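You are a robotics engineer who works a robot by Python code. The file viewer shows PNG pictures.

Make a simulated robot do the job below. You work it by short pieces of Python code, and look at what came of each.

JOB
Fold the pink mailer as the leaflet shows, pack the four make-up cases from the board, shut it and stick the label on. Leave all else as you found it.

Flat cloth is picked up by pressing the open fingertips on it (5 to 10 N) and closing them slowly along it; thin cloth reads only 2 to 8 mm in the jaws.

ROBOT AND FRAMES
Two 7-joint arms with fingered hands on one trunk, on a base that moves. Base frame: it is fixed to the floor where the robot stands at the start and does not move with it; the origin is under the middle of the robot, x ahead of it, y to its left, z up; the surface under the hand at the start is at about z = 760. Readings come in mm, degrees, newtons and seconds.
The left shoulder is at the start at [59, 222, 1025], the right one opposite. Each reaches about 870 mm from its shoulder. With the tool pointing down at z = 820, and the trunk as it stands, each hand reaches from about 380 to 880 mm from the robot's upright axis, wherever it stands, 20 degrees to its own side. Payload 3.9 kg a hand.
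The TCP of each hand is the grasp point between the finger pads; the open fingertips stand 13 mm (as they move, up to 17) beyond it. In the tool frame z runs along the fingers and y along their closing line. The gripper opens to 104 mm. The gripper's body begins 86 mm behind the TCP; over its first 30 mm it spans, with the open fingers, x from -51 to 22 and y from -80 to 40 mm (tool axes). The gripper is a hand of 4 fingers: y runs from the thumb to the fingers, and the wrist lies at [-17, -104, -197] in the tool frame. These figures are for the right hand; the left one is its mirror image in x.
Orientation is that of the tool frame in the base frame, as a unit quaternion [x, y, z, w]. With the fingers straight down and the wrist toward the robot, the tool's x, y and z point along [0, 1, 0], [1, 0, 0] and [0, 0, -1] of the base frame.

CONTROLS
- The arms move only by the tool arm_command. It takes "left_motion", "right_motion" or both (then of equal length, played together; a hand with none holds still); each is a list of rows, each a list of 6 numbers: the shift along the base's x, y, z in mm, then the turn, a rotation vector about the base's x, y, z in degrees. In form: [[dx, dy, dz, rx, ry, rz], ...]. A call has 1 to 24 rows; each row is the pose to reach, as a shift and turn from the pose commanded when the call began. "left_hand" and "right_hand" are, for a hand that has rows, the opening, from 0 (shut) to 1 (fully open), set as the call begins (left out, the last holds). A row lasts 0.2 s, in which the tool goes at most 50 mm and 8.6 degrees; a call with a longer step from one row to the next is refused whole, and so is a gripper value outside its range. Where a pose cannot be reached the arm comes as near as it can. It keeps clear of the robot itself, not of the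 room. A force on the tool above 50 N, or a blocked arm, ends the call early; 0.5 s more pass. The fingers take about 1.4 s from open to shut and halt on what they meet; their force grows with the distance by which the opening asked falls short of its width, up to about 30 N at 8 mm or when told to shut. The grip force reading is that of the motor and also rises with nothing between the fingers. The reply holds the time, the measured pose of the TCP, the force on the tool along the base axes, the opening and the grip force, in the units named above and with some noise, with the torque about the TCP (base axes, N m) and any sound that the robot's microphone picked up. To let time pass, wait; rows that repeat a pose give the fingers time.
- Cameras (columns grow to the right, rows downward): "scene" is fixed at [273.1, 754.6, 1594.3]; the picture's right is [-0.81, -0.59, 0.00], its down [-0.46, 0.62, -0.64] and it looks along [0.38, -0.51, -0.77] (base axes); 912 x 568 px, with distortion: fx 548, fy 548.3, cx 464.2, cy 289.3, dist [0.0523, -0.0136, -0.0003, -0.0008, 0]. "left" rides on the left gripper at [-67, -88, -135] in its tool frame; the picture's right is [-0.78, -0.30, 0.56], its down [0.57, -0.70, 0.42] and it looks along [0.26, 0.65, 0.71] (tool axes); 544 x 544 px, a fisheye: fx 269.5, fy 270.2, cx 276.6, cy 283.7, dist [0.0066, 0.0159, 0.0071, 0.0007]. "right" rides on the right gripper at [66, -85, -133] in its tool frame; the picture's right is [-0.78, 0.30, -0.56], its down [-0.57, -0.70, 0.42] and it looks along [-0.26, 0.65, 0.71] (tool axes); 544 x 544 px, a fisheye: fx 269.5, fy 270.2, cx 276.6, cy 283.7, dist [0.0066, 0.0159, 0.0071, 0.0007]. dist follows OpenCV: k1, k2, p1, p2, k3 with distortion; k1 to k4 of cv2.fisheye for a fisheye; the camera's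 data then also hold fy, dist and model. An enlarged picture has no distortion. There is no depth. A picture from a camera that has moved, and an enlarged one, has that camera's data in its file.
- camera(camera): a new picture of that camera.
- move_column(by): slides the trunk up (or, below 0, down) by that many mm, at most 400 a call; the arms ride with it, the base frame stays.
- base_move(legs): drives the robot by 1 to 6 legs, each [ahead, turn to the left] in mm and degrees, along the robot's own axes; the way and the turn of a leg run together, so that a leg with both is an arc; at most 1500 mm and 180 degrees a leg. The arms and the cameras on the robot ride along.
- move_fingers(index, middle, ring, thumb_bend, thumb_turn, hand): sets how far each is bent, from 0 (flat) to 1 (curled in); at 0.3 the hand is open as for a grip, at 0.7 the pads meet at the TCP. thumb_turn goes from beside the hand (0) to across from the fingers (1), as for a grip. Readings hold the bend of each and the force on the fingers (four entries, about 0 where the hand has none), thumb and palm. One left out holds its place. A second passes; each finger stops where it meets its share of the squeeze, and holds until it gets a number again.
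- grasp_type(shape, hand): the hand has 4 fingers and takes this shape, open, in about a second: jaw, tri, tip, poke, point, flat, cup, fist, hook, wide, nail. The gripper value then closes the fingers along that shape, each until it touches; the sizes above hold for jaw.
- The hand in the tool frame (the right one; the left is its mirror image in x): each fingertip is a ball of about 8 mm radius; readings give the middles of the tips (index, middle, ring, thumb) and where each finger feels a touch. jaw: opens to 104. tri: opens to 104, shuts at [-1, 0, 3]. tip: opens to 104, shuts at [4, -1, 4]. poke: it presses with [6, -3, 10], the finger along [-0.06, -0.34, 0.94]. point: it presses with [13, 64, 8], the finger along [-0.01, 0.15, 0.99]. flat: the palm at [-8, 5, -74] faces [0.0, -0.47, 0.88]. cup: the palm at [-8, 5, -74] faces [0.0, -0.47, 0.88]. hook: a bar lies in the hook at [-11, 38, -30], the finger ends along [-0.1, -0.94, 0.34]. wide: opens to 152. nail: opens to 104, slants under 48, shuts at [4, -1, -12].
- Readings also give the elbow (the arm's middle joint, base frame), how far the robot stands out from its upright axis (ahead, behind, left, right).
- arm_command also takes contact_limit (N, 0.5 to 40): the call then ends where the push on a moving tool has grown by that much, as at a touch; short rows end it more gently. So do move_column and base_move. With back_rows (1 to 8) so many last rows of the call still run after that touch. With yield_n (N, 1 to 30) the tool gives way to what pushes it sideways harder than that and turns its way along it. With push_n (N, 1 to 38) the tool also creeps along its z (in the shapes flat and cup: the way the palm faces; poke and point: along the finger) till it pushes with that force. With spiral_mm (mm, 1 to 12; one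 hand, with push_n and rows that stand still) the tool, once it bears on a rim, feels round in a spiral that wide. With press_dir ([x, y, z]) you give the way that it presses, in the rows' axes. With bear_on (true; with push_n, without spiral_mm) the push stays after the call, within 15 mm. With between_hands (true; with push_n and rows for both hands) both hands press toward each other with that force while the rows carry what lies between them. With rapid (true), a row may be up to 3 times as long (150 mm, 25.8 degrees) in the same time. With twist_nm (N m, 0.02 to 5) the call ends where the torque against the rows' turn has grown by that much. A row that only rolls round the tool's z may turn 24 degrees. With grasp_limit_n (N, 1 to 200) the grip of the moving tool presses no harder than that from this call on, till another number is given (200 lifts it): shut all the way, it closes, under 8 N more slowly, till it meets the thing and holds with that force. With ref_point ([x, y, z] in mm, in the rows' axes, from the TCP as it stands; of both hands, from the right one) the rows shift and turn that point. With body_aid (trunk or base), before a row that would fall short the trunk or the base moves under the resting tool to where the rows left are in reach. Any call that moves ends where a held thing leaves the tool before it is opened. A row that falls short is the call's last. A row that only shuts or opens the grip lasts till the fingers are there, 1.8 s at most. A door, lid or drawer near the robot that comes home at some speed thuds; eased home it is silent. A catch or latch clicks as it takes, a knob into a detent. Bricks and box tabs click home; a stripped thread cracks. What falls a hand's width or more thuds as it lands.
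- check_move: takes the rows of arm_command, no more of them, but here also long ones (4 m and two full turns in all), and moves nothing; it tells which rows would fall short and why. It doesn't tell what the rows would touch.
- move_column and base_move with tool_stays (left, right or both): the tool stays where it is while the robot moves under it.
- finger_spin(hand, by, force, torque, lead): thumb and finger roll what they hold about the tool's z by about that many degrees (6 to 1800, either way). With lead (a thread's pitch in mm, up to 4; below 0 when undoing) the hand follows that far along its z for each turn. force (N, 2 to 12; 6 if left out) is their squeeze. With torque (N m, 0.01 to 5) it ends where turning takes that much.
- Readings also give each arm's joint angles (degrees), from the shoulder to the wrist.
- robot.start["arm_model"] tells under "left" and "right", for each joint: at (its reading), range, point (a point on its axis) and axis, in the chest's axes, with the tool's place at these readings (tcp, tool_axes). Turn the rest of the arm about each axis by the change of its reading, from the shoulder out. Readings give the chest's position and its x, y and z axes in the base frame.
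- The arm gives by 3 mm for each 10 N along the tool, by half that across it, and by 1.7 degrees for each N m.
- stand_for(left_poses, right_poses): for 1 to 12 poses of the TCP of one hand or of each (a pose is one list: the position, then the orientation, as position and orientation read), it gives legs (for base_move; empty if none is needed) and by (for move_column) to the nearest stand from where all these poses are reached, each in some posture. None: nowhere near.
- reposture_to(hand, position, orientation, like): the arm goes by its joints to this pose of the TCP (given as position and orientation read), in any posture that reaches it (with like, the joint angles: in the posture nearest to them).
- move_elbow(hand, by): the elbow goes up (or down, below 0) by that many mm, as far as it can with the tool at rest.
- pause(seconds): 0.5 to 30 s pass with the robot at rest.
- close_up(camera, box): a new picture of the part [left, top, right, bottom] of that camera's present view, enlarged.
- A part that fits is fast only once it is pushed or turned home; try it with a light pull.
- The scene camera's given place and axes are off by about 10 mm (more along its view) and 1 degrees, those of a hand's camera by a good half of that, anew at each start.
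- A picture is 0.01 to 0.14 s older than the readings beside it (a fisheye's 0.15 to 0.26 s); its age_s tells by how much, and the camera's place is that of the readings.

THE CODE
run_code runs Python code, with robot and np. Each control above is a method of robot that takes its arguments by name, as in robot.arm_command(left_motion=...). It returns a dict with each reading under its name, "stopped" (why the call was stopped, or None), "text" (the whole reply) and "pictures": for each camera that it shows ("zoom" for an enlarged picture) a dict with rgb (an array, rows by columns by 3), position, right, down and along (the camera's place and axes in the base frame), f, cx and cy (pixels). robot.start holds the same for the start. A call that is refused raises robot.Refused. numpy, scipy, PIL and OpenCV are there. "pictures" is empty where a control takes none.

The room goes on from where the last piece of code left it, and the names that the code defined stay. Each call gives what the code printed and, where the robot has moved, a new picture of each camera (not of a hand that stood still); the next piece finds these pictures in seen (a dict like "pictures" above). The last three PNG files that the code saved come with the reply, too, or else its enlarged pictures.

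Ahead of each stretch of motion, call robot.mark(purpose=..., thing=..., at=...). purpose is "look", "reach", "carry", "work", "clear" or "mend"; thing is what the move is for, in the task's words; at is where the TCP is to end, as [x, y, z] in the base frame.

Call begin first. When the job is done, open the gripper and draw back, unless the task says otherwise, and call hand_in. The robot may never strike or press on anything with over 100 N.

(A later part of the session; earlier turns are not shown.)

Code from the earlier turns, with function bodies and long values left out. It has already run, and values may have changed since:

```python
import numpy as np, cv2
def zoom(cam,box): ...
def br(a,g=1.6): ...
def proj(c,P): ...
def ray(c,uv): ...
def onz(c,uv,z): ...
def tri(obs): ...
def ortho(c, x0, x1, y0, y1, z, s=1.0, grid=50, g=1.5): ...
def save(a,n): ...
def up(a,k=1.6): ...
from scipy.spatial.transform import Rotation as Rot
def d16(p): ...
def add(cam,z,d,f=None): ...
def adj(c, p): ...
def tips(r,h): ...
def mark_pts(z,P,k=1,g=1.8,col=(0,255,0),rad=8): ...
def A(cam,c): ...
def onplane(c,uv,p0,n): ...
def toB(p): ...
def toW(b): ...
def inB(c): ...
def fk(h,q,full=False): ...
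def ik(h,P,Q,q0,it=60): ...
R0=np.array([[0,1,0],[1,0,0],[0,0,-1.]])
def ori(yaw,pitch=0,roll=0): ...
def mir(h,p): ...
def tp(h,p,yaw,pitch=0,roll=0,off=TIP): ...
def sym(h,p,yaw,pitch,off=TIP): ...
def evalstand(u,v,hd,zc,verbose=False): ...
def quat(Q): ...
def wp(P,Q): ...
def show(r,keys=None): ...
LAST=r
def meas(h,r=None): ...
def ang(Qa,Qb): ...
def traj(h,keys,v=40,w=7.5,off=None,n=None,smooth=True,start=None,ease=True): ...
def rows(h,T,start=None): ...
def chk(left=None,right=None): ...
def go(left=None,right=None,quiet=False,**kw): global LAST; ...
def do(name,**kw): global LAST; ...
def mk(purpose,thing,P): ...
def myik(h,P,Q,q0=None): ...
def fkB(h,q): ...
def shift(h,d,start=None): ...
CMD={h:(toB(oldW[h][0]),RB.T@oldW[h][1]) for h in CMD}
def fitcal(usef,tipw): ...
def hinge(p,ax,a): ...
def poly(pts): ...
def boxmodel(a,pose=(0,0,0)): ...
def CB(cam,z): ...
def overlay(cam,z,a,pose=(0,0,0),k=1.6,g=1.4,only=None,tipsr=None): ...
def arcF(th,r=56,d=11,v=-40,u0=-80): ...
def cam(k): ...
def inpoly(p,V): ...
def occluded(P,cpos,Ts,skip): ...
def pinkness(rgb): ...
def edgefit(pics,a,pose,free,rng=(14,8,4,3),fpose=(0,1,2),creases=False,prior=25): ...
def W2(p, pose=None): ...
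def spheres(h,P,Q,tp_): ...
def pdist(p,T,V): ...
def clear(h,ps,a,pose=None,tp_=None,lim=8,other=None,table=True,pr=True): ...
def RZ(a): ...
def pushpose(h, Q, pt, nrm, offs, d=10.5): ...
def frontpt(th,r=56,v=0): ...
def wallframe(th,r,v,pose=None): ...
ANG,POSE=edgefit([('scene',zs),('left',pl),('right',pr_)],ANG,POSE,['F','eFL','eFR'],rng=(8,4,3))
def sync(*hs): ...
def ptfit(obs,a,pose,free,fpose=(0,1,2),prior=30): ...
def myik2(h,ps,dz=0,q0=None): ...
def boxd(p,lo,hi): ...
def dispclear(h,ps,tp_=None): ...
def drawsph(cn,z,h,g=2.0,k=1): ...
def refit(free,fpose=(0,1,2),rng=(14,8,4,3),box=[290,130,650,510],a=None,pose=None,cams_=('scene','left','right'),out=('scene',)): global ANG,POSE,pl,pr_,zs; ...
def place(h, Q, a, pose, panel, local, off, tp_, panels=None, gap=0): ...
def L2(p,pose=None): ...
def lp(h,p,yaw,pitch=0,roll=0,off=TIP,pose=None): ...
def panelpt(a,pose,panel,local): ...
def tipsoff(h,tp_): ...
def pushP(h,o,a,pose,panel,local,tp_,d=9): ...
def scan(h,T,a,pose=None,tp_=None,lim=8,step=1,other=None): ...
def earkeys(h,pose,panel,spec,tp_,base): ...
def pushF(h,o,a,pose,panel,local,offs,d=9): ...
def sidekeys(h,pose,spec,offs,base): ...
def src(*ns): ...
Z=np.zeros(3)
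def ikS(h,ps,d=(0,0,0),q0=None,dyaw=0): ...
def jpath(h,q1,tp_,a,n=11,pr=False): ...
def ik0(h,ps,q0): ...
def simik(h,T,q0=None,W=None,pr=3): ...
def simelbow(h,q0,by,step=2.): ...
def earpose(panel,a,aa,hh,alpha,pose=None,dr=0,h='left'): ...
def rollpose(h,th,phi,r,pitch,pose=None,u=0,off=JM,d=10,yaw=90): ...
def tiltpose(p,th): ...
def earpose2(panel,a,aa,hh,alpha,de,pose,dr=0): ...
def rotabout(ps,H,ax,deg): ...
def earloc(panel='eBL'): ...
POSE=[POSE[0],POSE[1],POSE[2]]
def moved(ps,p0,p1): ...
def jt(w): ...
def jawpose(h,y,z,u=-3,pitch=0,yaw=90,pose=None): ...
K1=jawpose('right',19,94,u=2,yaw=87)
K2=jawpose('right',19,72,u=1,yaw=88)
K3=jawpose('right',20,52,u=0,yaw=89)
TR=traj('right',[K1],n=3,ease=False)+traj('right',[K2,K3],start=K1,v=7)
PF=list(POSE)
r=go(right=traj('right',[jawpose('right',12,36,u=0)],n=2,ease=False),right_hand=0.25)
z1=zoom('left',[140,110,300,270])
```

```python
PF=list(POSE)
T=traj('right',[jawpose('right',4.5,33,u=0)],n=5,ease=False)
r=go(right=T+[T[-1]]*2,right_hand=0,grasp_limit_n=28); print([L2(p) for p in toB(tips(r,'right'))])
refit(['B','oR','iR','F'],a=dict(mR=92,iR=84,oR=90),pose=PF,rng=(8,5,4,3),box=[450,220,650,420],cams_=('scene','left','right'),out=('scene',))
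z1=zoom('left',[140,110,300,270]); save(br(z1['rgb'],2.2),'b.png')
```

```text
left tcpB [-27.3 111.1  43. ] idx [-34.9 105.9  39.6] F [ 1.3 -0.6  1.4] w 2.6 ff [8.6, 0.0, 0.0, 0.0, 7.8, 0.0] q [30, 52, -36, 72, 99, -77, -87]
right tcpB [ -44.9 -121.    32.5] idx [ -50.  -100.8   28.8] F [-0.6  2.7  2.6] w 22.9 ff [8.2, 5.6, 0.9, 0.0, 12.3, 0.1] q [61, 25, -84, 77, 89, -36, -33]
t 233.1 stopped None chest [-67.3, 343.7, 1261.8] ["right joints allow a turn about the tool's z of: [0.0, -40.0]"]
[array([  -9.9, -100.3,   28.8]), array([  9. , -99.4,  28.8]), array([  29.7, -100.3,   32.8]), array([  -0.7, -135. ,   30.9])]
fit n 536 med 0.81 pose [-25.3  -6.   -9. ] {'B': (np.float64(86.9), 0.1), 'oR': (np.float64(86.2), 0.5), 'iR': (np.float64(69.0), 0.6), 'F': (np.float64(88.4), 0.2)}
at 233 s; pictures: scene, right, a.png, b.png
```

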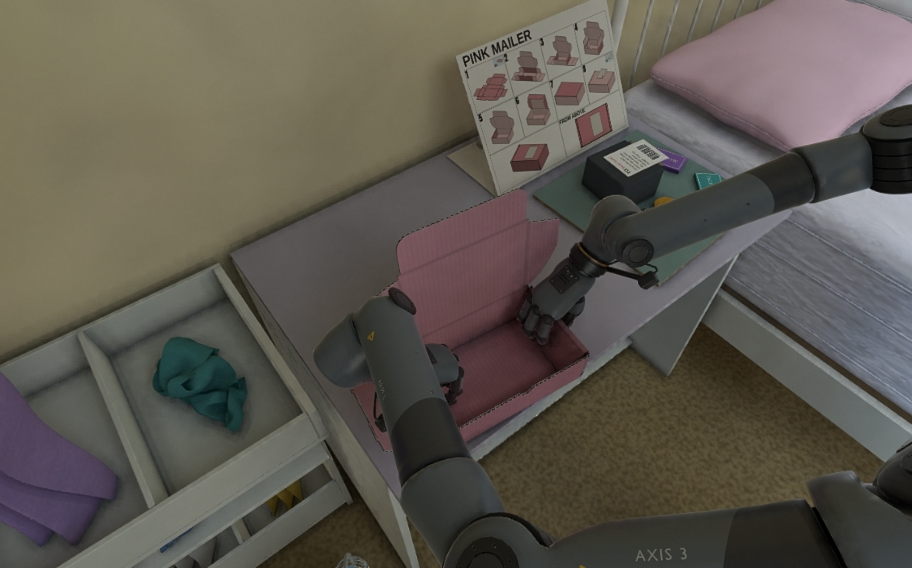

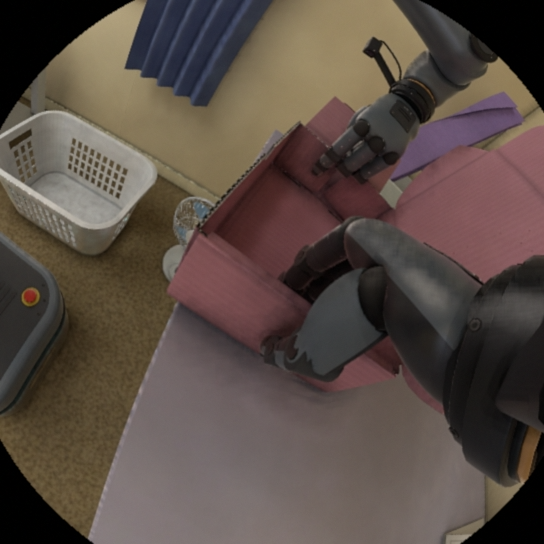

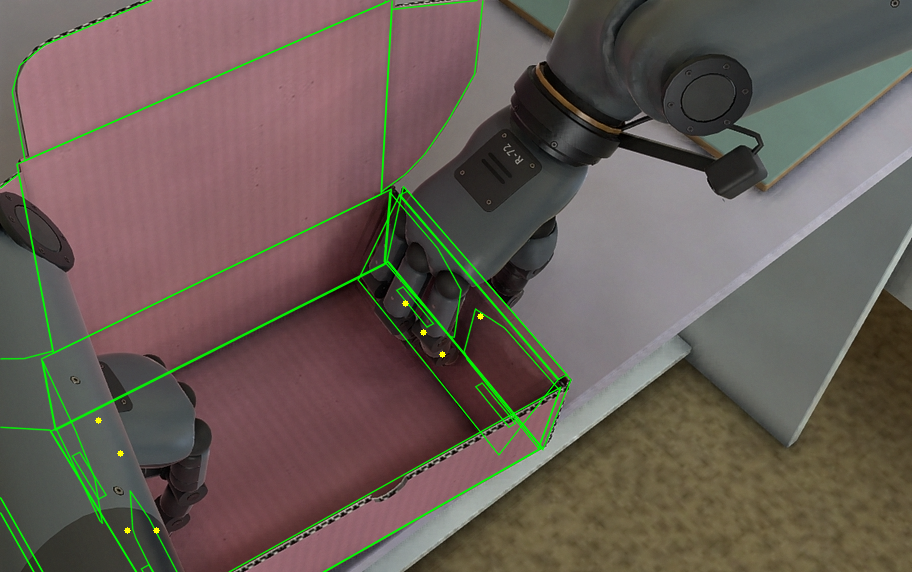

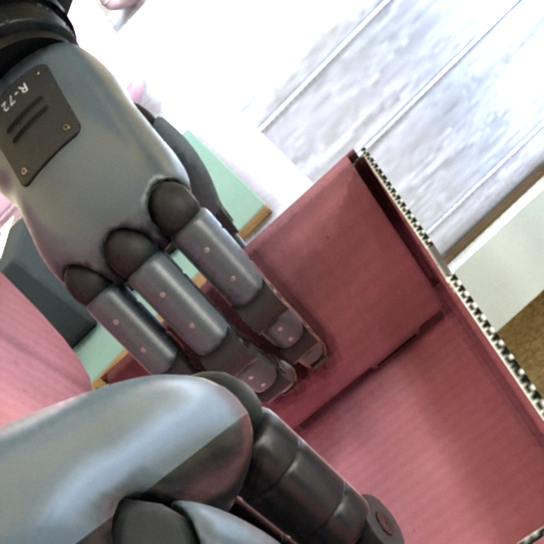

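```python
PF=list(POSE); print(L2(CMD['right'][0]))
T=traj('right',[jawpose('right',4.5,33,u=0,pitch=-6)],n=4,ease=False)
r=go(right=T+[T[-1]]*3,right_hand=0,grasp_limit_n=200); print([L2(p) for p in toB(tips(r,'right'))],r['right_finger_force'])
refit(['B','oR','iR','F'],a=dict(mR=92),pose=PF,rng=(8,5,4,3),box=[450,220,650,420],cams_=('scene','left','right'),out=('scene',))
z1=zoom('left',[140,110,300,270]); save(br(z1['rgb'],2.2),'b.png')
```

```text
[   0.4 -115.7   33. ]
left tcpB [-27.3 110.9  42.6] idx [-34.6 107.1  39.7] F [-0.2 -0.4  1.4] w 4.0 ff [8.4, 0.0, 0.1, 0.1, 8.1, 0.0] q [30, 52, -36, 72, 99, -77, -87]
right tcpB [ -46.2 -124.    32.5] idx [ -52.5 -111.2   31. ] F [-0.1  1.1  0.4] w 10.5 ff [13.8, 8.4, 1.3, 0.0, 23.8, 0.0] q [57, 27, -80, 78, 93, -33, -41]
t 234.8 stopped None chest [-67.1, 343.3, 1261.8] ["right joints allow a turn about the tool's z of: [0.0, -50.0]"]
[array([ -10.4, -108.1,   31. ]), array([   8.8, -107.3,   30.9]), array([  28.4, -105.9,   36.1]), array([  -1.4, -126.7,   32.2])] 29.9
fit n 534 med 0.78 pose [-24.9  -3.9  -8.8] {'B': (np.float64(85.2), 0.1), 'oR': (np.float64(86.8), 0.5), 'iR': (np.float64(85.4), 0.5), 'F': (np.float64(88.8), 0.2)}
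at 235 s; pictures: scene, right, a.png, b.png
```

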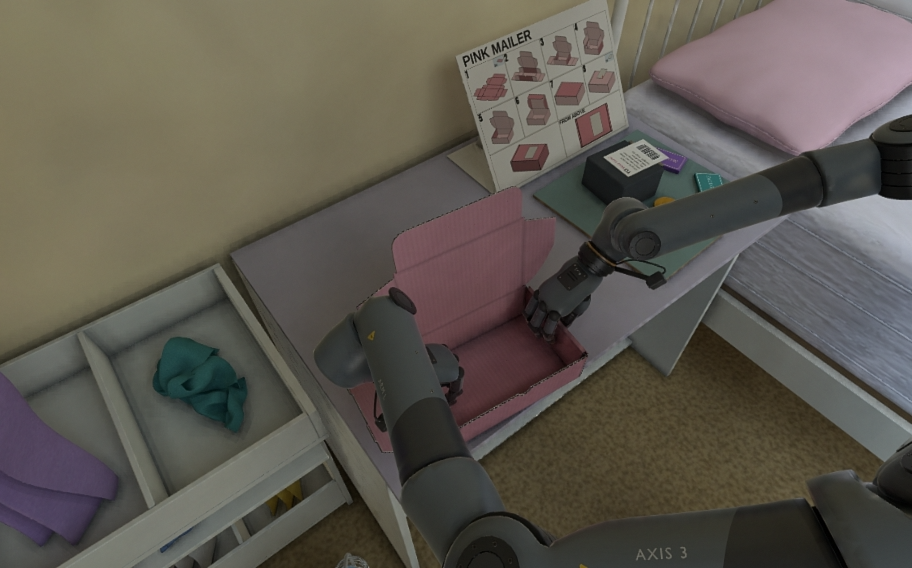

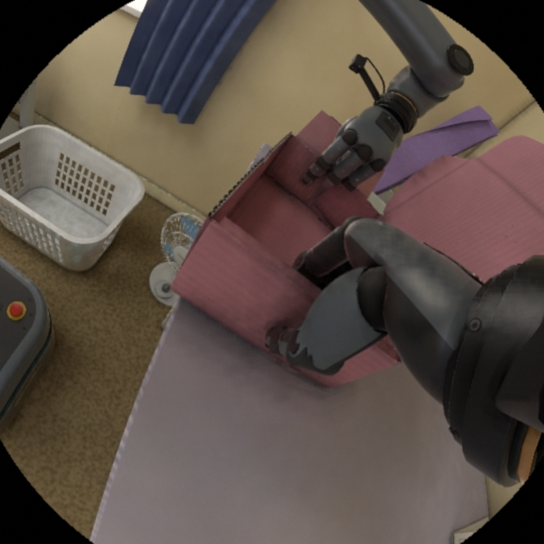

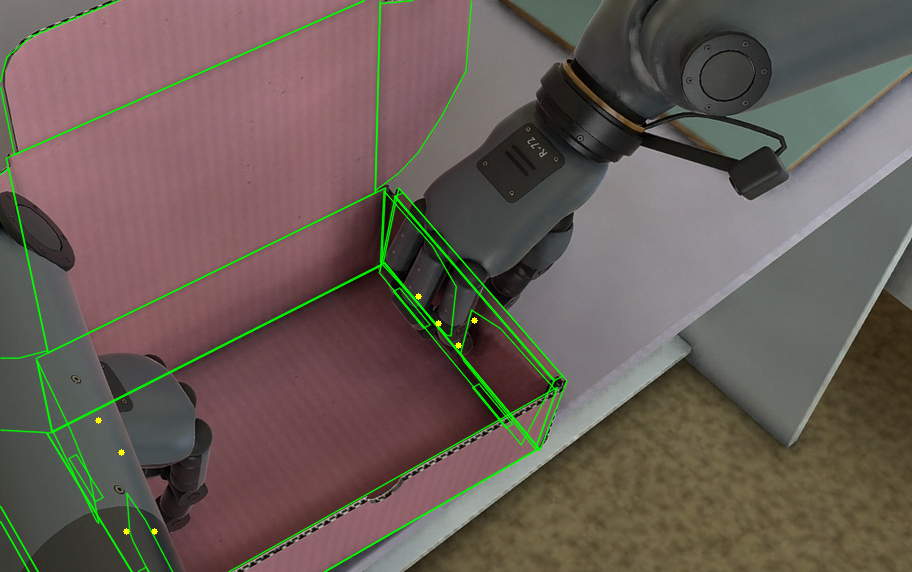

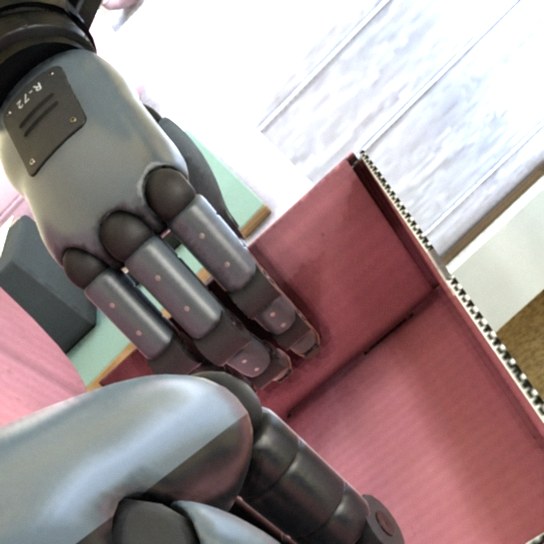

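```python
print([k for k in LAST.keys() if not k.startswith(('left_','right_'))])
T=traj('right',[jawpose('right',5,31.5,u=0,pitch=7,pose=PF)],n=5,ease=False)
r=go(right=T+[T[-1]]*2,push_n=7,press_dir=[0,0,-1]); print([L2(p) for p in toB(tips(r,'right'))],r['right_finger_force']); print(r['text'][-400:])
refit(['B','oR','iR','F'],a=dict(mR=92),pose=PF,rng=(8,5,4,3),box=[450,220,650,420],cams_=('scene','left','right'),out=('scene',))
z1=zoom('left',[190,140,290,240]); save(br(z1['rgb'],2.6),'b.png')
```

```text
['stopped', 'text', 'time_s', "right joints allow a turn about the tool's z of", 'trunk travel left (down, up)', 'robot x, y, heading', 'stands out', 'chest position', 'chest axes', 'pictures']
left tcpB [-27.8 110.8  43.1] idx [-35.1 107.   40.1] F [0.4 0.1 0.7] w 3.7 ff [8.4, 0.0, 0.0, 0.1, 8.0, 0.1] q [30, 52, -36, 72, 99, -77, -87]
right tcpB [ -44.4 -122.8   30.8] idx [ -50.5 -111.3   26.8] F [ 0.1 -0.8  7.5] w 10.0 ff [14.4, 8.9, 0.6, 0.1, 24.8, 0.1] q [64, 22, -86, 75, 85, -40, -27]
t 236.4 stopped None chest [-68.0, 343.0, 1260.9] ["right joints allow a turn about the tool's z of: [130.0, -40.0]"]
[array([  -8.8, -110.1,   26.8]), array([   9.5, -110.3,   26.2]), array([  29.5, -108.1,   30.8]), array([   0.3, -129.9,   30.9])] 30.3
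, 22.4, -86.5, 74.8, 85.0, -39.8, -26.8]
right_elbow: [174.8, -14.3, 1148.8]
right joints allow a turn about the tool's z of: [130.0, -40.0]
trunk travel left (down, up): [-713.0, 227.0]
robot x, y, heading: [-64.3, 342.4, -19.8]
stands out: [598.0, 238.0, 502.0, 326.0]
chest position: [-68.0, 343.0, 1260.9]
chest axes: [[0.9407, -0.3392, 0.0007], [0.3392, 0.9407, 0.0004], [-0.0008, -0.0001, 1.0]]
fit n 527 med 1.01 pose [-23.3  -2.3  -8.9] {'B': (np.float64(85.5), 0.1), 'oR': (np.float64(85.5), 0.6), 'iR': (np.float64(84.4), 0.6), 'F': (np.float64(87.4), 0.2)}
at 236 s; pictures: scene, right, a.png, b.png
```

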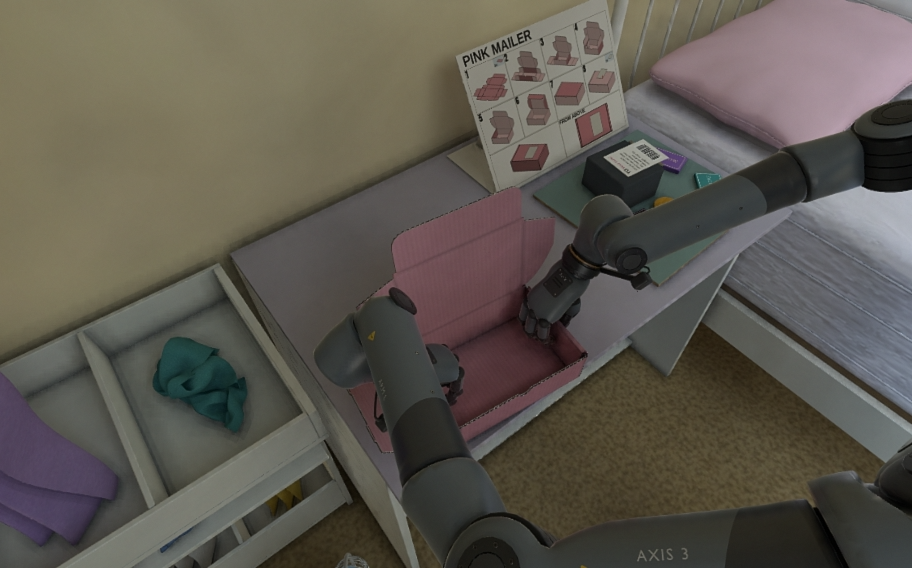

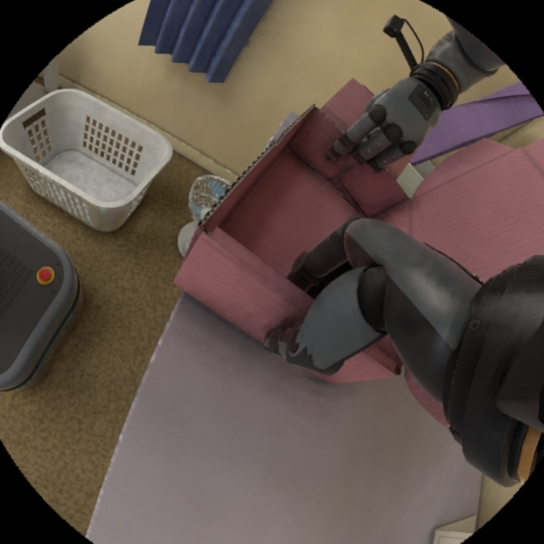

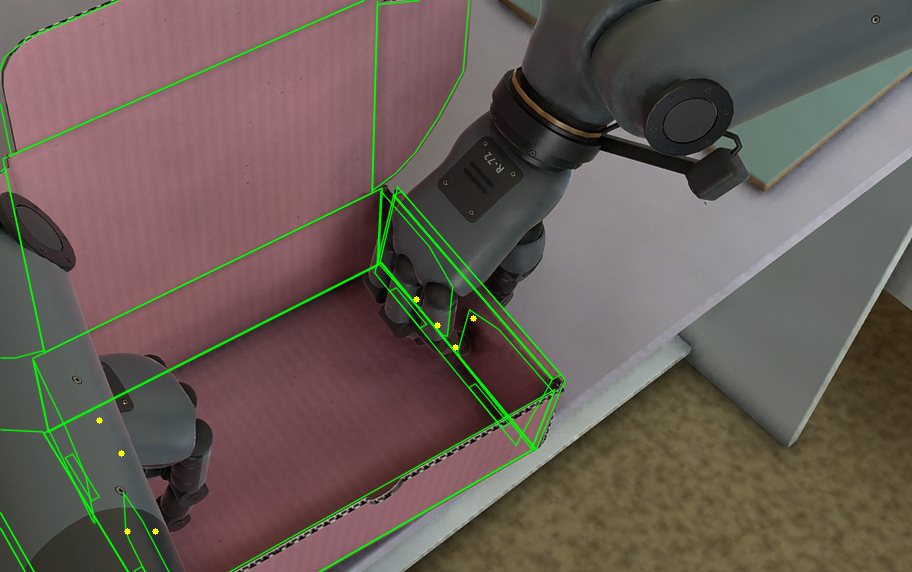

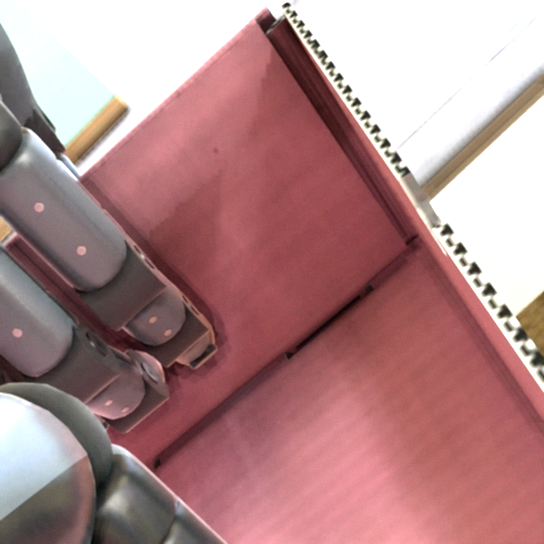

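```python
c=CB('right',cam('right')); print(proj(c,W2([-77,-121,72])),proj(CB('scene',cam('scene')),W2([-77,-121,72])),proj(CB('left',cam('left')),W2([-42,-117,0])))
z1=zoom('right',[175,195,255,275]); save(br(z1['rgb'],1.8),'a.png')
z2=zoom('scene',[555,330,610,385]); save(br(z2['rgb'],2.6),'b.png')
z3=zoom('left',[225,172,275,222]); save(br(z3['rgb'],2.8),'c.png')
```

```text
[[207.1 231.5]] [[582.4 353.3]] [[247.9 195.5]]
at 236 s; pictures: a.png, b.png, c.png
```

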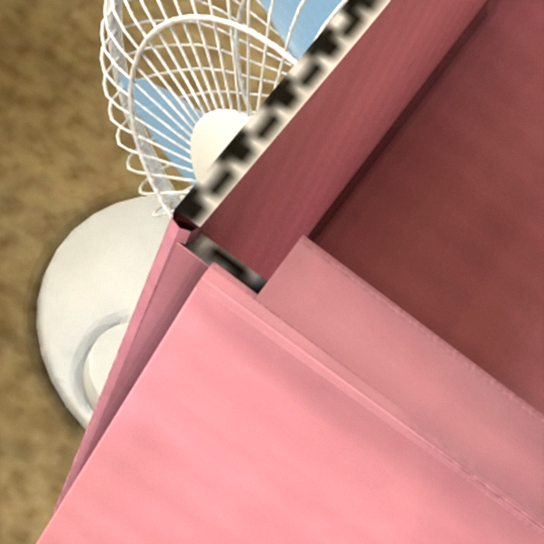

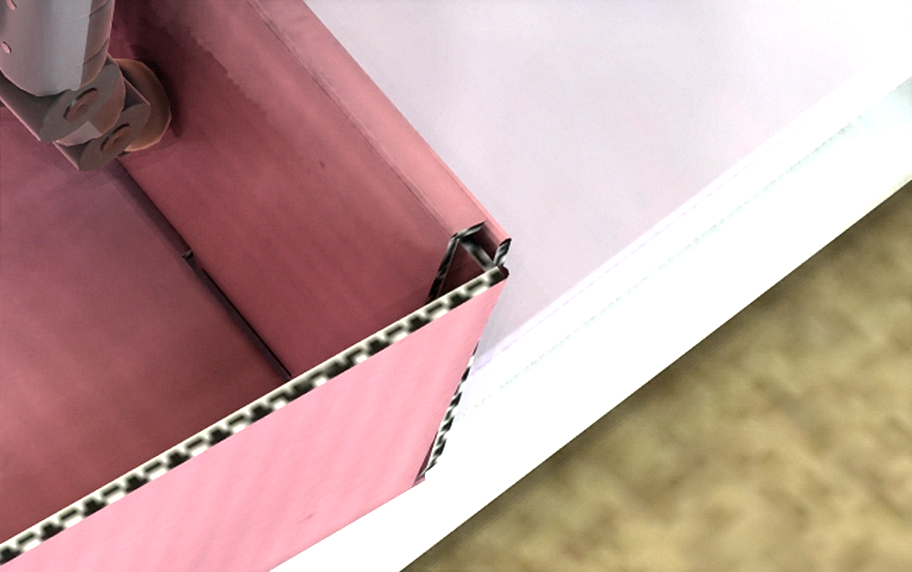

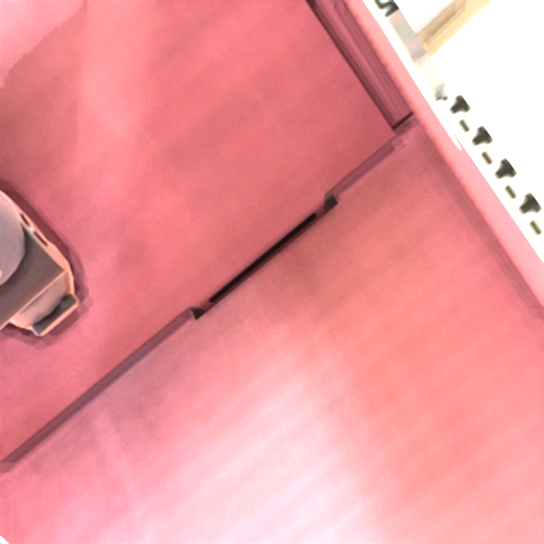

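```python
PF=list(POSE); sync('right'); print(L2(CMD['right'][0]))
P,Q=CMD['right']; K=rotabout((P,Q),P,RZ(PF[2])@np.array([-1.,0,0]),6)
T=traj('right',[K],n=4,ease=False)
r=go(right=[CMD['right']]*2+T+[T[-1]]*1,right_hand=0,grasp_limit_n=7,push_n=7,press_dir=[0,0,-1]); print([L2(p) for p in toB(tips(r,'right'))],r['right_finger_force'])
z2=zoom('scene',[555,330,610,385]); save(br(z2['rgb'],2.6),'b.png')
z3=zoom('left',[225,172,275,222]); save(br(z3['rgb'],2.8),'c.png')
```

```text
[  -2.3 -122.3   30.8]
left tcpB [-27.7 111.1  43. ] idx [-35.  107.3  40. ] F [-0.3  0.   0.9] w 3.8 ff [8.6, 0.0, 0.0, 0.1, 8.1, 0.0] q [30, 52, -36, 72, 99, -77, -87]
right tcpB [ -44.9 -123.5   31.5] idx [ -51.3 -110.6   25.7] F [0.7 0.8 4.8] w 11.0 ff [3.1, 2.6, 0.0, 0.0, 3.8, 0.0] q [66, 19, -88, 72, 84, -44, -23]
t 238.1 stopped None chest [-67.6, 343.4, 1260.9] ["right joints allow a turn about the tool's z of: [130.0, -30.0]"]
[array([ -11. , -111.3,   25.7]), array([   7.6, -111.8,   26.7]), array([  28.3, -110. ,   29.1]), array([  -2.6, -134.7,   31.3])] 7.1
at 238 s; pictures: scene, right, b.png, c.png
```

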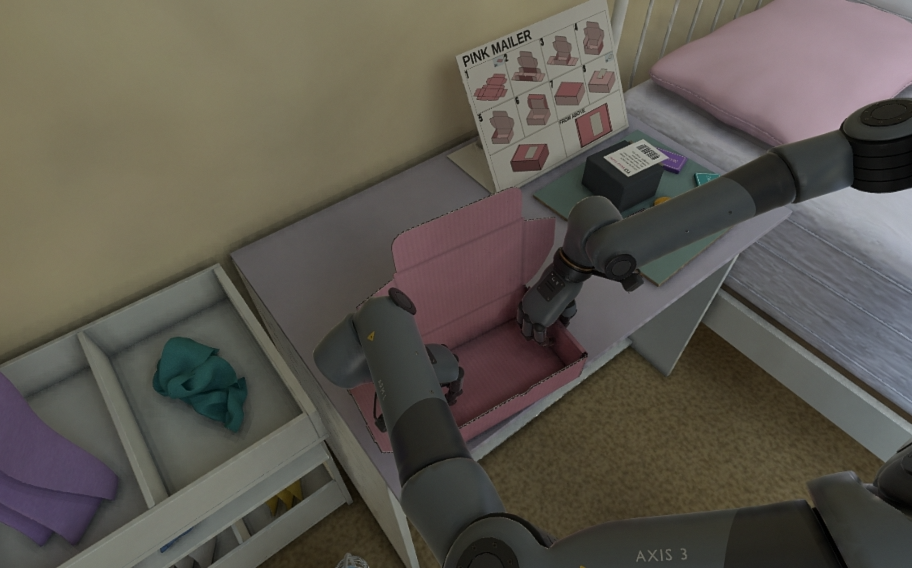

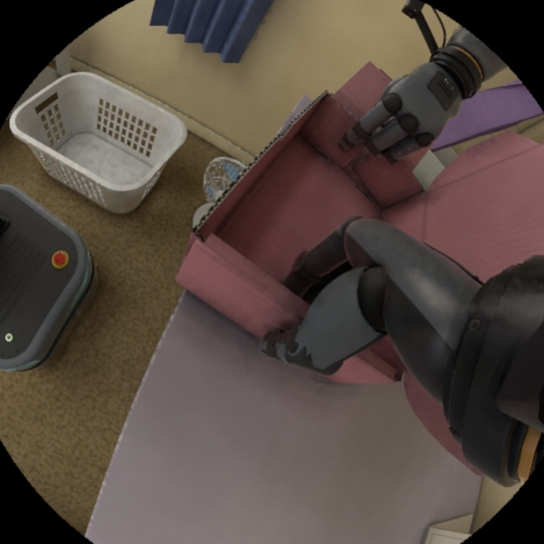

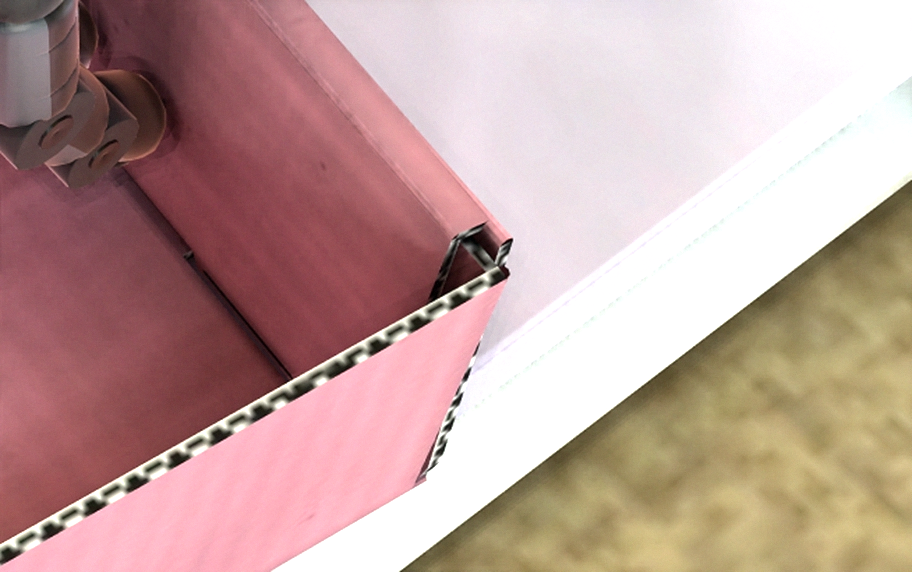

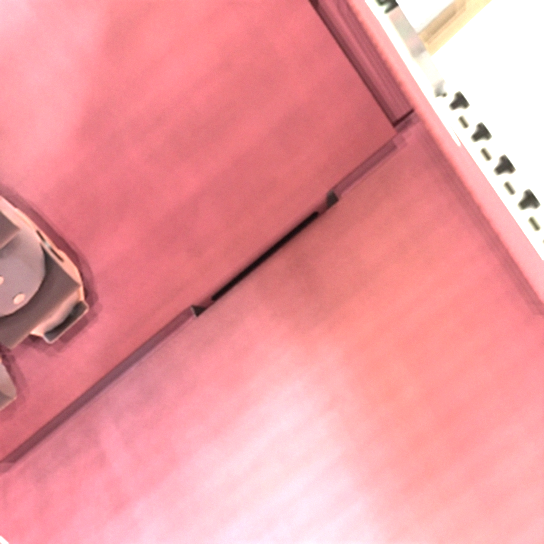

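```python
print(LAST['text'])
LOG=[]
_go0=go
def go(*a,**k):
    r=_go0(*a,**k); LOG.append(r['text'])
    s=[l for l in r['text'].split('\n') if any(w in l.lower() for w in('sound','click','hear','thud','crack'))]
    if s: print('SOUND',s)
    return r
z4=zoom('scene',[520,315,585,370]); save(br(z4['rgb'],3.2),'a.png')
z5=zoom('right',[370,340,440,410]); save(br(z5['rgb'],2.0),'b.png')
```

```text
time_s: 238.1
left_position: [535.8, 462.7, 805.4]
left_orientation: [0.979, -0.204, -0.017, -0.004]
left_contact_force: [-0.3, 0.1, 0.9]
left_ft_torque: [0.0, 0.0, 0.03]
left_gripper_width: 3.8
left_finger_force: 9.7
left_shape: tip
left_bend: [0.71, 1.0, 1.0, 0.68, 1.0]
left_finger forces: [8.6, 0.0, 0.0, 0.1, 8.1, 0.0]
left_fingertips: [[-6.5, 5.0, 3.2], [11.4, -1.6, -58.1], [30.5, -4.0, -65.3], [0.3, -8.5, 2.0]]
left_touch: [[-7.0, 0.3, 2.9], -, -, [-0.2, -2.1, 2.0]]
left_joint angles: [30.0, 52.2, -35.9, 72.3, 99.0, -77.0, -87.0]
left_elbow: [291.3, 669.4, 1114.7]
right_position: [461.8, 239.4, 793.9]
right_orientation: [0.198, 0.974, -0.107, -0.021]
right_contact_force: [0.9, 0.6, 4.8]
right_ft_torque: [0.02, -0.03, 0.0]
right_gripper_width: 11.0
right_finger_force: 7.1
right_shape: jaw
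right_bend: [0.68, 0.68, 0.67, 0.66, 1.0]
right_finger forces: [3.1, 2.6, 0.0, 0.0, 3.8, 0.0]
right_fingertips: [[8.3, 12.7, 3.1], [-10.3, 12.0, 2.3], [-31.0, 13.3, -0.4], [-0.1, -11.3, 2.7]]
right_touch: [[7.6, 6.5, 3.7], [-10.8, 6.2, 4.0], -, [0.5, -5.0, 1.2]]
right_joint angles: [66.5, 19.0, -88.4, 71.8, 83.6, -44.3, -23.3]
right_elbow: [187.3, 4.4, 1158.0]
right joints allow a turn about the tool's z of: [130.0, -30.0]
trunk travel left (down, up): [-713.0, 227.0]
robot x, y, heading: [-64.3, 342.4, -19.8]
stands out: [598.0, 238.0, 503.0, 307.0]
chest position: [-67.6, 343.4, 1260.9]
chest axes: [[0.9408, -0.3391, 0.0005], [0.3391, 0.9408, 0.0], [-0.0005, 0.0002, 1.0]]
at 238 s; pictures: a.png, b.png
```

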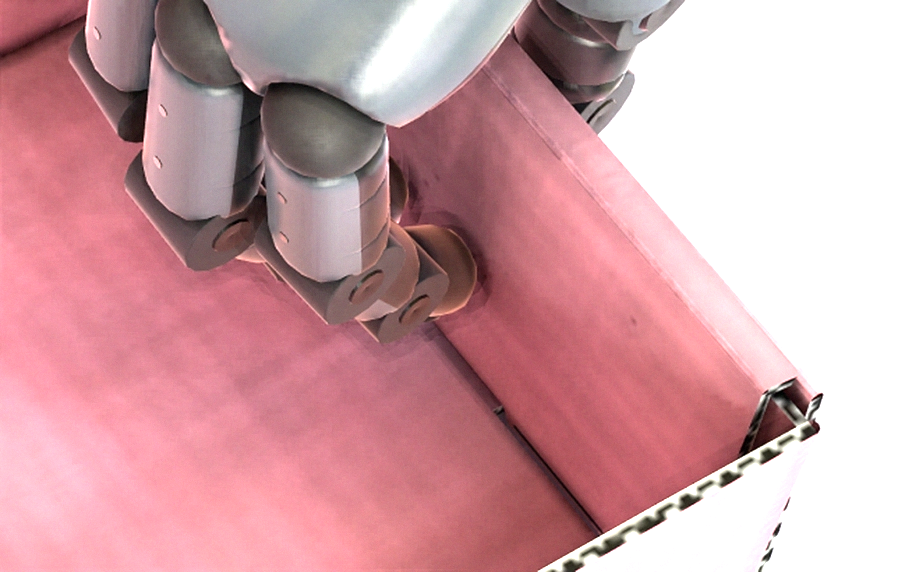

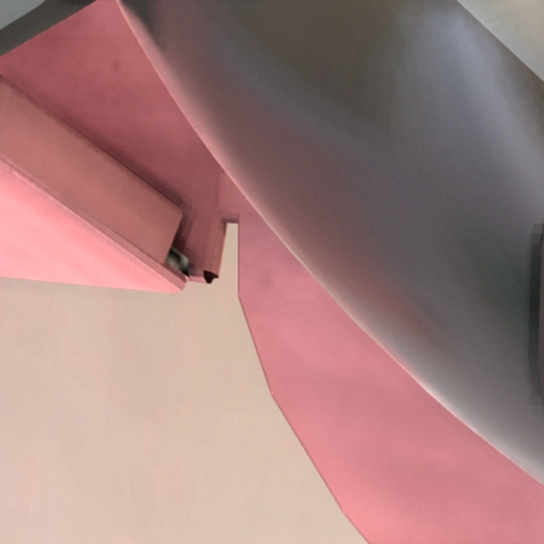

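```python
sync('right')
mk('clear','right inner wall of the mailer',CMD['right'][0])
r=go(right=[shift('right',(0,0,1))]*2,right_hand=0.24); print([L2(p) for p in toB(tips(r,'right'))])
z2=zoom('scene',[555,330,610,385]); save(br(z2['rgb'],2.6),'b.png')
z3=zoom('left',[225,172,275,222]); save(br(z3['rgb'],2.8),'c.png')
```

```text
left tcpB [-27.3 111.   42.8] idx [-34.7 107.1  39.9] F [-0.4  0.5  1.2] w 3.8 ff [8.4, 0.1, 0.0, 0.1, 8.1, 0.0] q [30, 52, -36, 72, 99, -77, -87]
right tcpB [ -45.4 -124.6   28.2] idx [ -50.9 -105.6   21.7] F [ 0.1 -0.9  0.3] w 23.1 ff [0.1, 0.0, 0.0, 0.0, 0.0, 0.0] q [66, 19, -89, 72, 84, -44, -23]
t 239.1 stopped None chest [-67.0, 344.3, 1261.2] ["right joints allow a turn about the tool's z of: [130.0, -30.0]"]
[array([ -11.4, -106.3,   21.7]), array([   7.6, -106.2,   19.9]), array([  27.8, -105.2,   23.8]), array([  -1.5, -142.2,   30.8])]
at 239 s; pictures: scene, right, b.png, c.png
```

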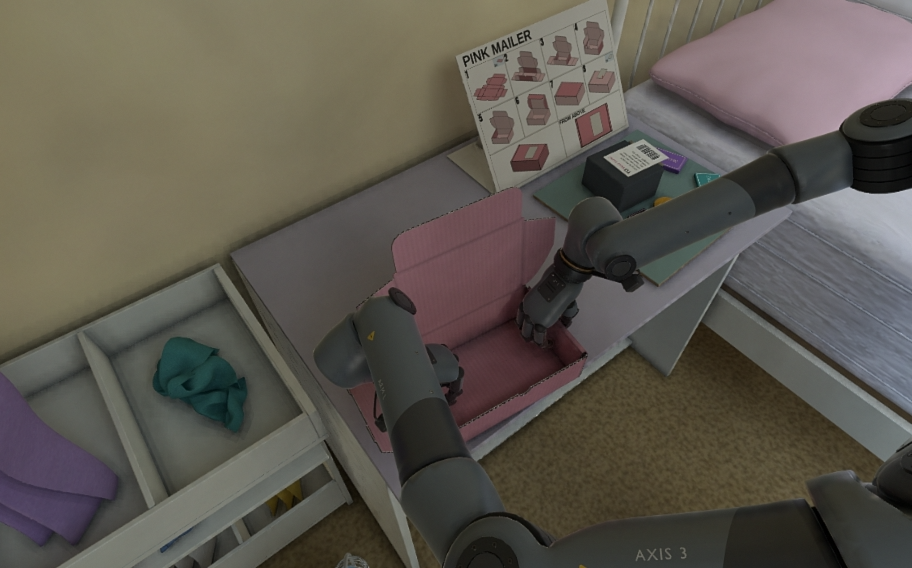

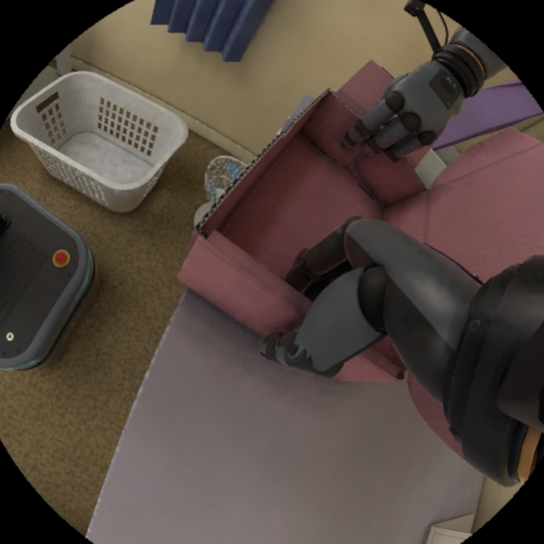

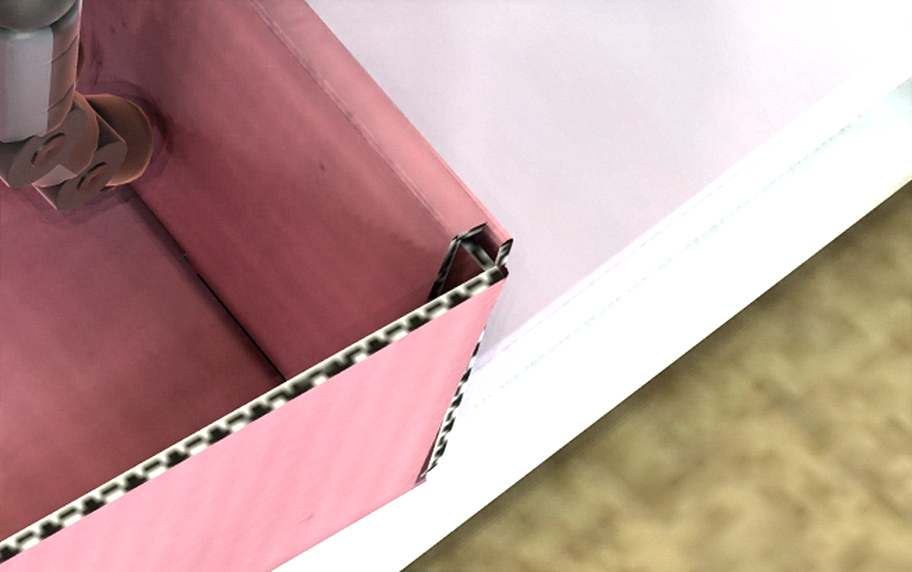

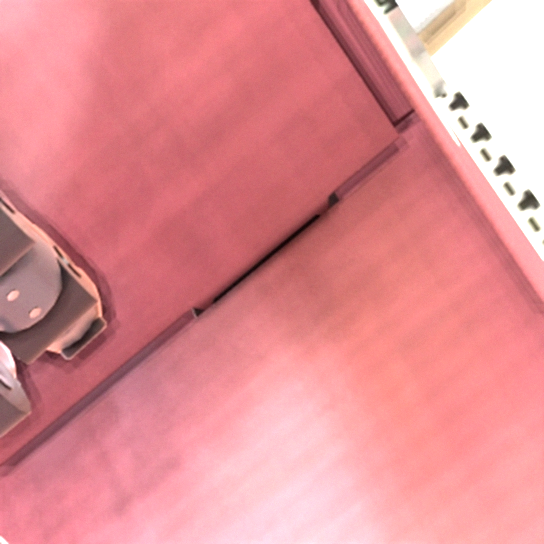

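```python
sync('right'); RJ=np.array(LAST['right_fingertips']); print(RJ)
top=lp('right',(4,-122.5,88),90,2,0,off=(RJ[0]+RJ[1])/2)
K=[shift('right',(0,0,35)),(top[0]+RZ(PF[2])@[0,13,3],top[1]),top]
TR=traj('right',K,v=14,w=4)
scan('right',TR,dict(ANG,oR=87,mR=90,iR=90),lim=3)
mk('work','top of the right side wall',top[0])
r=go(right=TR,quiet=True)
r=go(right=[CMD['right']]*5,push_n=12,press_dir=[0,0,-1]); print([L2(p) for p in toB(tips(r,'right'))],r.get('right_touch'))
z2=zoom('scene',[555,330,610,385]); save(br(z2['rgb'],2.6),'b.png')
z3=zoom('left',[225,172,275,222]); save(br(z3['rgb'],2.8),'c.png')
```

```text
[[  8.3  18.9   2.4]
 [-10.7  19.4   4. ]
 [-30.9  19.5  -0.1]
 [ -1.5 -18.1   1.5]]
0 itip-iR:2 mtip-iR:2 rtip-iR:3
1 itip-iR:2 mtip-iR:2
2 itip-iR:3
left tcpB [-27.7 110.6  43.1] idx [-35.1 106.7  40.1] F [ 1.  -0.3  1.2] w 3.8 ff [8.2, 0.1, 0.0, 0.1, 7.9, 0.0] q [30, 52, -37, 72, 100, -76, -87]
right tcpB [ -40.7 -140.    85.5] idx [ -46.4 -120.8   82.7] F [ 0.1  0.1 13.5] w 24.9 ff [11.7, 0.5, 0.0, 0.0, 0.0, 0.0] q [64, 32, -82, 86, 88, -40, -28]
t 242.8 stopped None chest [-67.1, 344.1, 1261.8] ["right joints allow a turn about the tool's z of: [160.0, -60.0]", 'heard: click, click']
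SOUND ['heard: click, click']
[array([  -4.6, -120.7,   82.7]), array([  15.2, -119.3,   80.3]), array([  34.1, -117.7,   85.1]), array([   3.4, -159.9,   82.2])] [[10.9, 18.2, 11.8], [-9.3, 17.0, 11.9], None, None]
at 243 s; pictures: scene, right, b.png, c.png
```

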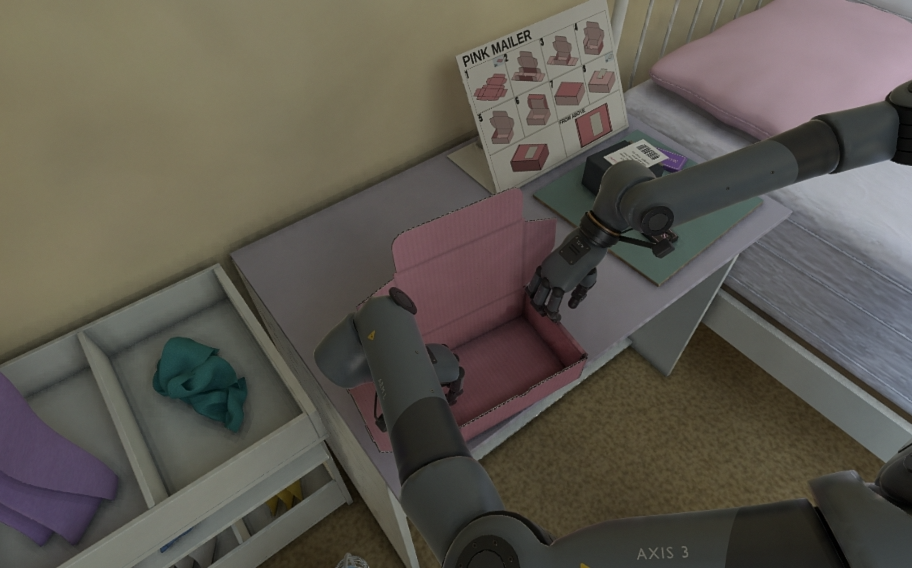

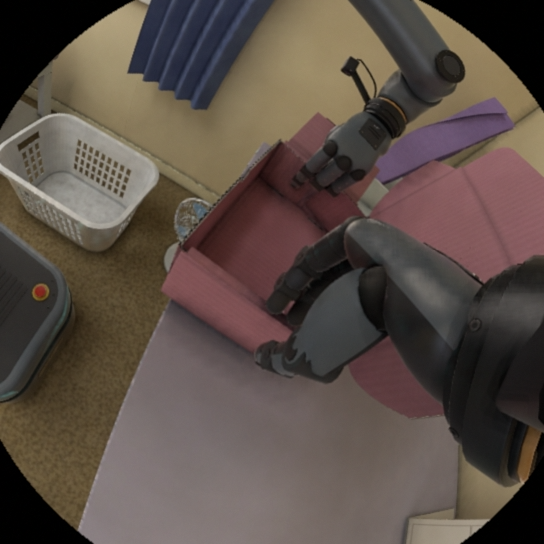

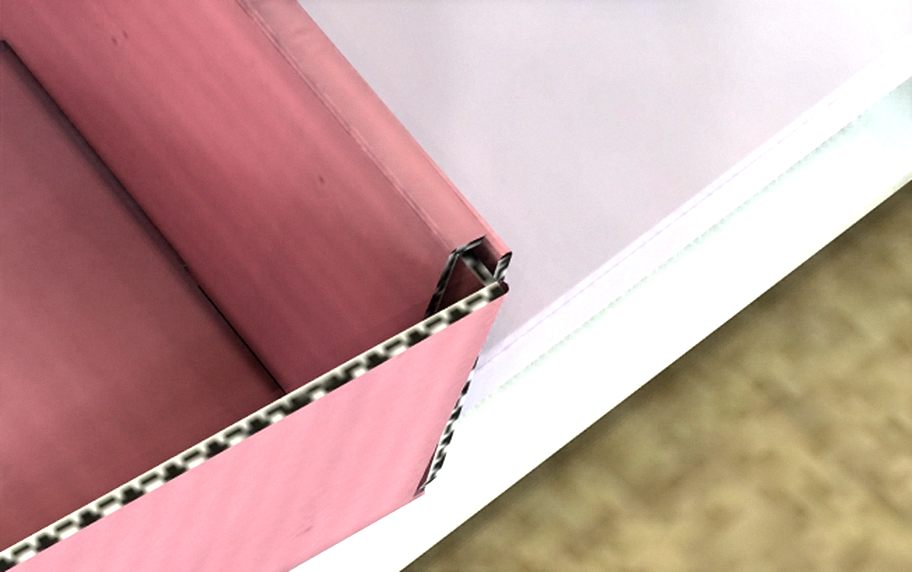

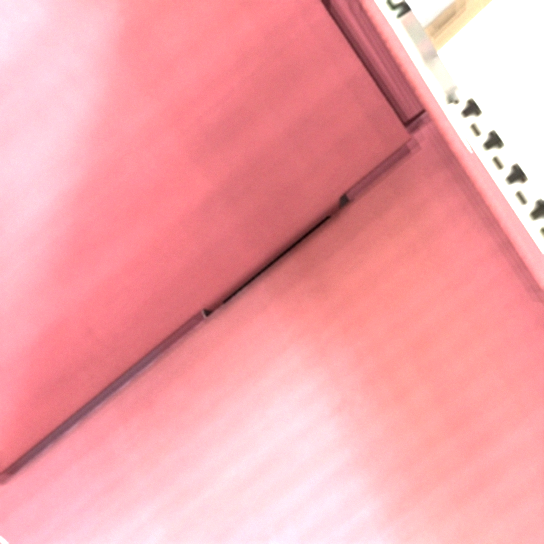

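```python
refit(['B','oR','F'],a=dict(mR=90,iR=88,oR=88),pose=PF,rng=(8,5,4,3),box=[380,130,700,450],cams_=('scene','left','right'),out=())
PF=list(POSE); sync('right'); P1=[-4,-8,1.5]
TL=traj('left',[moved(CMD['left'],PF,[-7,-8,0.5])],n=7); TR=traj('right',[moved(shift('right',(0,0,1)),PF,P1)],n=7)
simik('right',TR,pr=12)
mk('carry','mailer, square to the desk',TR[-1][0])
r=go(left=TL,right=TR)
refit(['B','oR','F','oL','eBL'],pose=[-7,-8,0],rng=(12,6,4,3),box=[340,130,660,450],cams_=('scene','left','right'),out=('scene','right')); print([L2(p) for p in toB(tips(r,'right'))])
```

```text
fit n 602 med 0.72 pose [-25.1  -2.8  -9.4] {'B': (np.float64(85.5), 0.1), 'oR': (np.float64(89.0), 0.7), 'F': (np.float64(88.2), 0.2)}
    6 [66, 21, -74, 62, 102, -54, -58] e0
left tcpB [-29.2 104.2  42.8] idx [-35.8  99.2  39.8] F [-1.3  1.2  2.3] w 4.3 ff [7.9, 0.0, 0.1, 0.1, 7.9, 0.0] q [27, 54, -35, 78, 98, -70, -77]
right tcpB [   1.9 -144.1   87.4] idx [  -8.6 -123.3   83.6] F [-3.   2.3 11.3] w 25.0 ff [10.9, 0.0, 0.1, 0.0, 0.0, 0.0] q [66, 21, -73, 62, 102, -54, -57]
t 245.6 stopped None chest [-69.3, 343.7, 1260.3] ["left joints allow a turn about the tool's z of: [120.0, -260.0]", "right joints allow a turn about the tool's z of: [20.0, -20.0]"]
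fit n 588 med 0.63 pose [-10.8  -0.9  -2.5] {'B': (np.float64(85.7), 0.1), 'oR': (np.float64(88.3), 0.8), 'F': (np.float64(87.5), 0.2), 'oL': (np.float64(43.7), 0.1), 'eBL': (np.float64(80.4), 0.4)}
[array([   7.5, -122.1,   83.6]), array([  27.5, -120.9,   83.4]), array([  47.1, -119.1,   87.1]), array([  20. , -163.7,   84.1])]
at 246 s; pictures: scene, right, left, a.png, b.png
```

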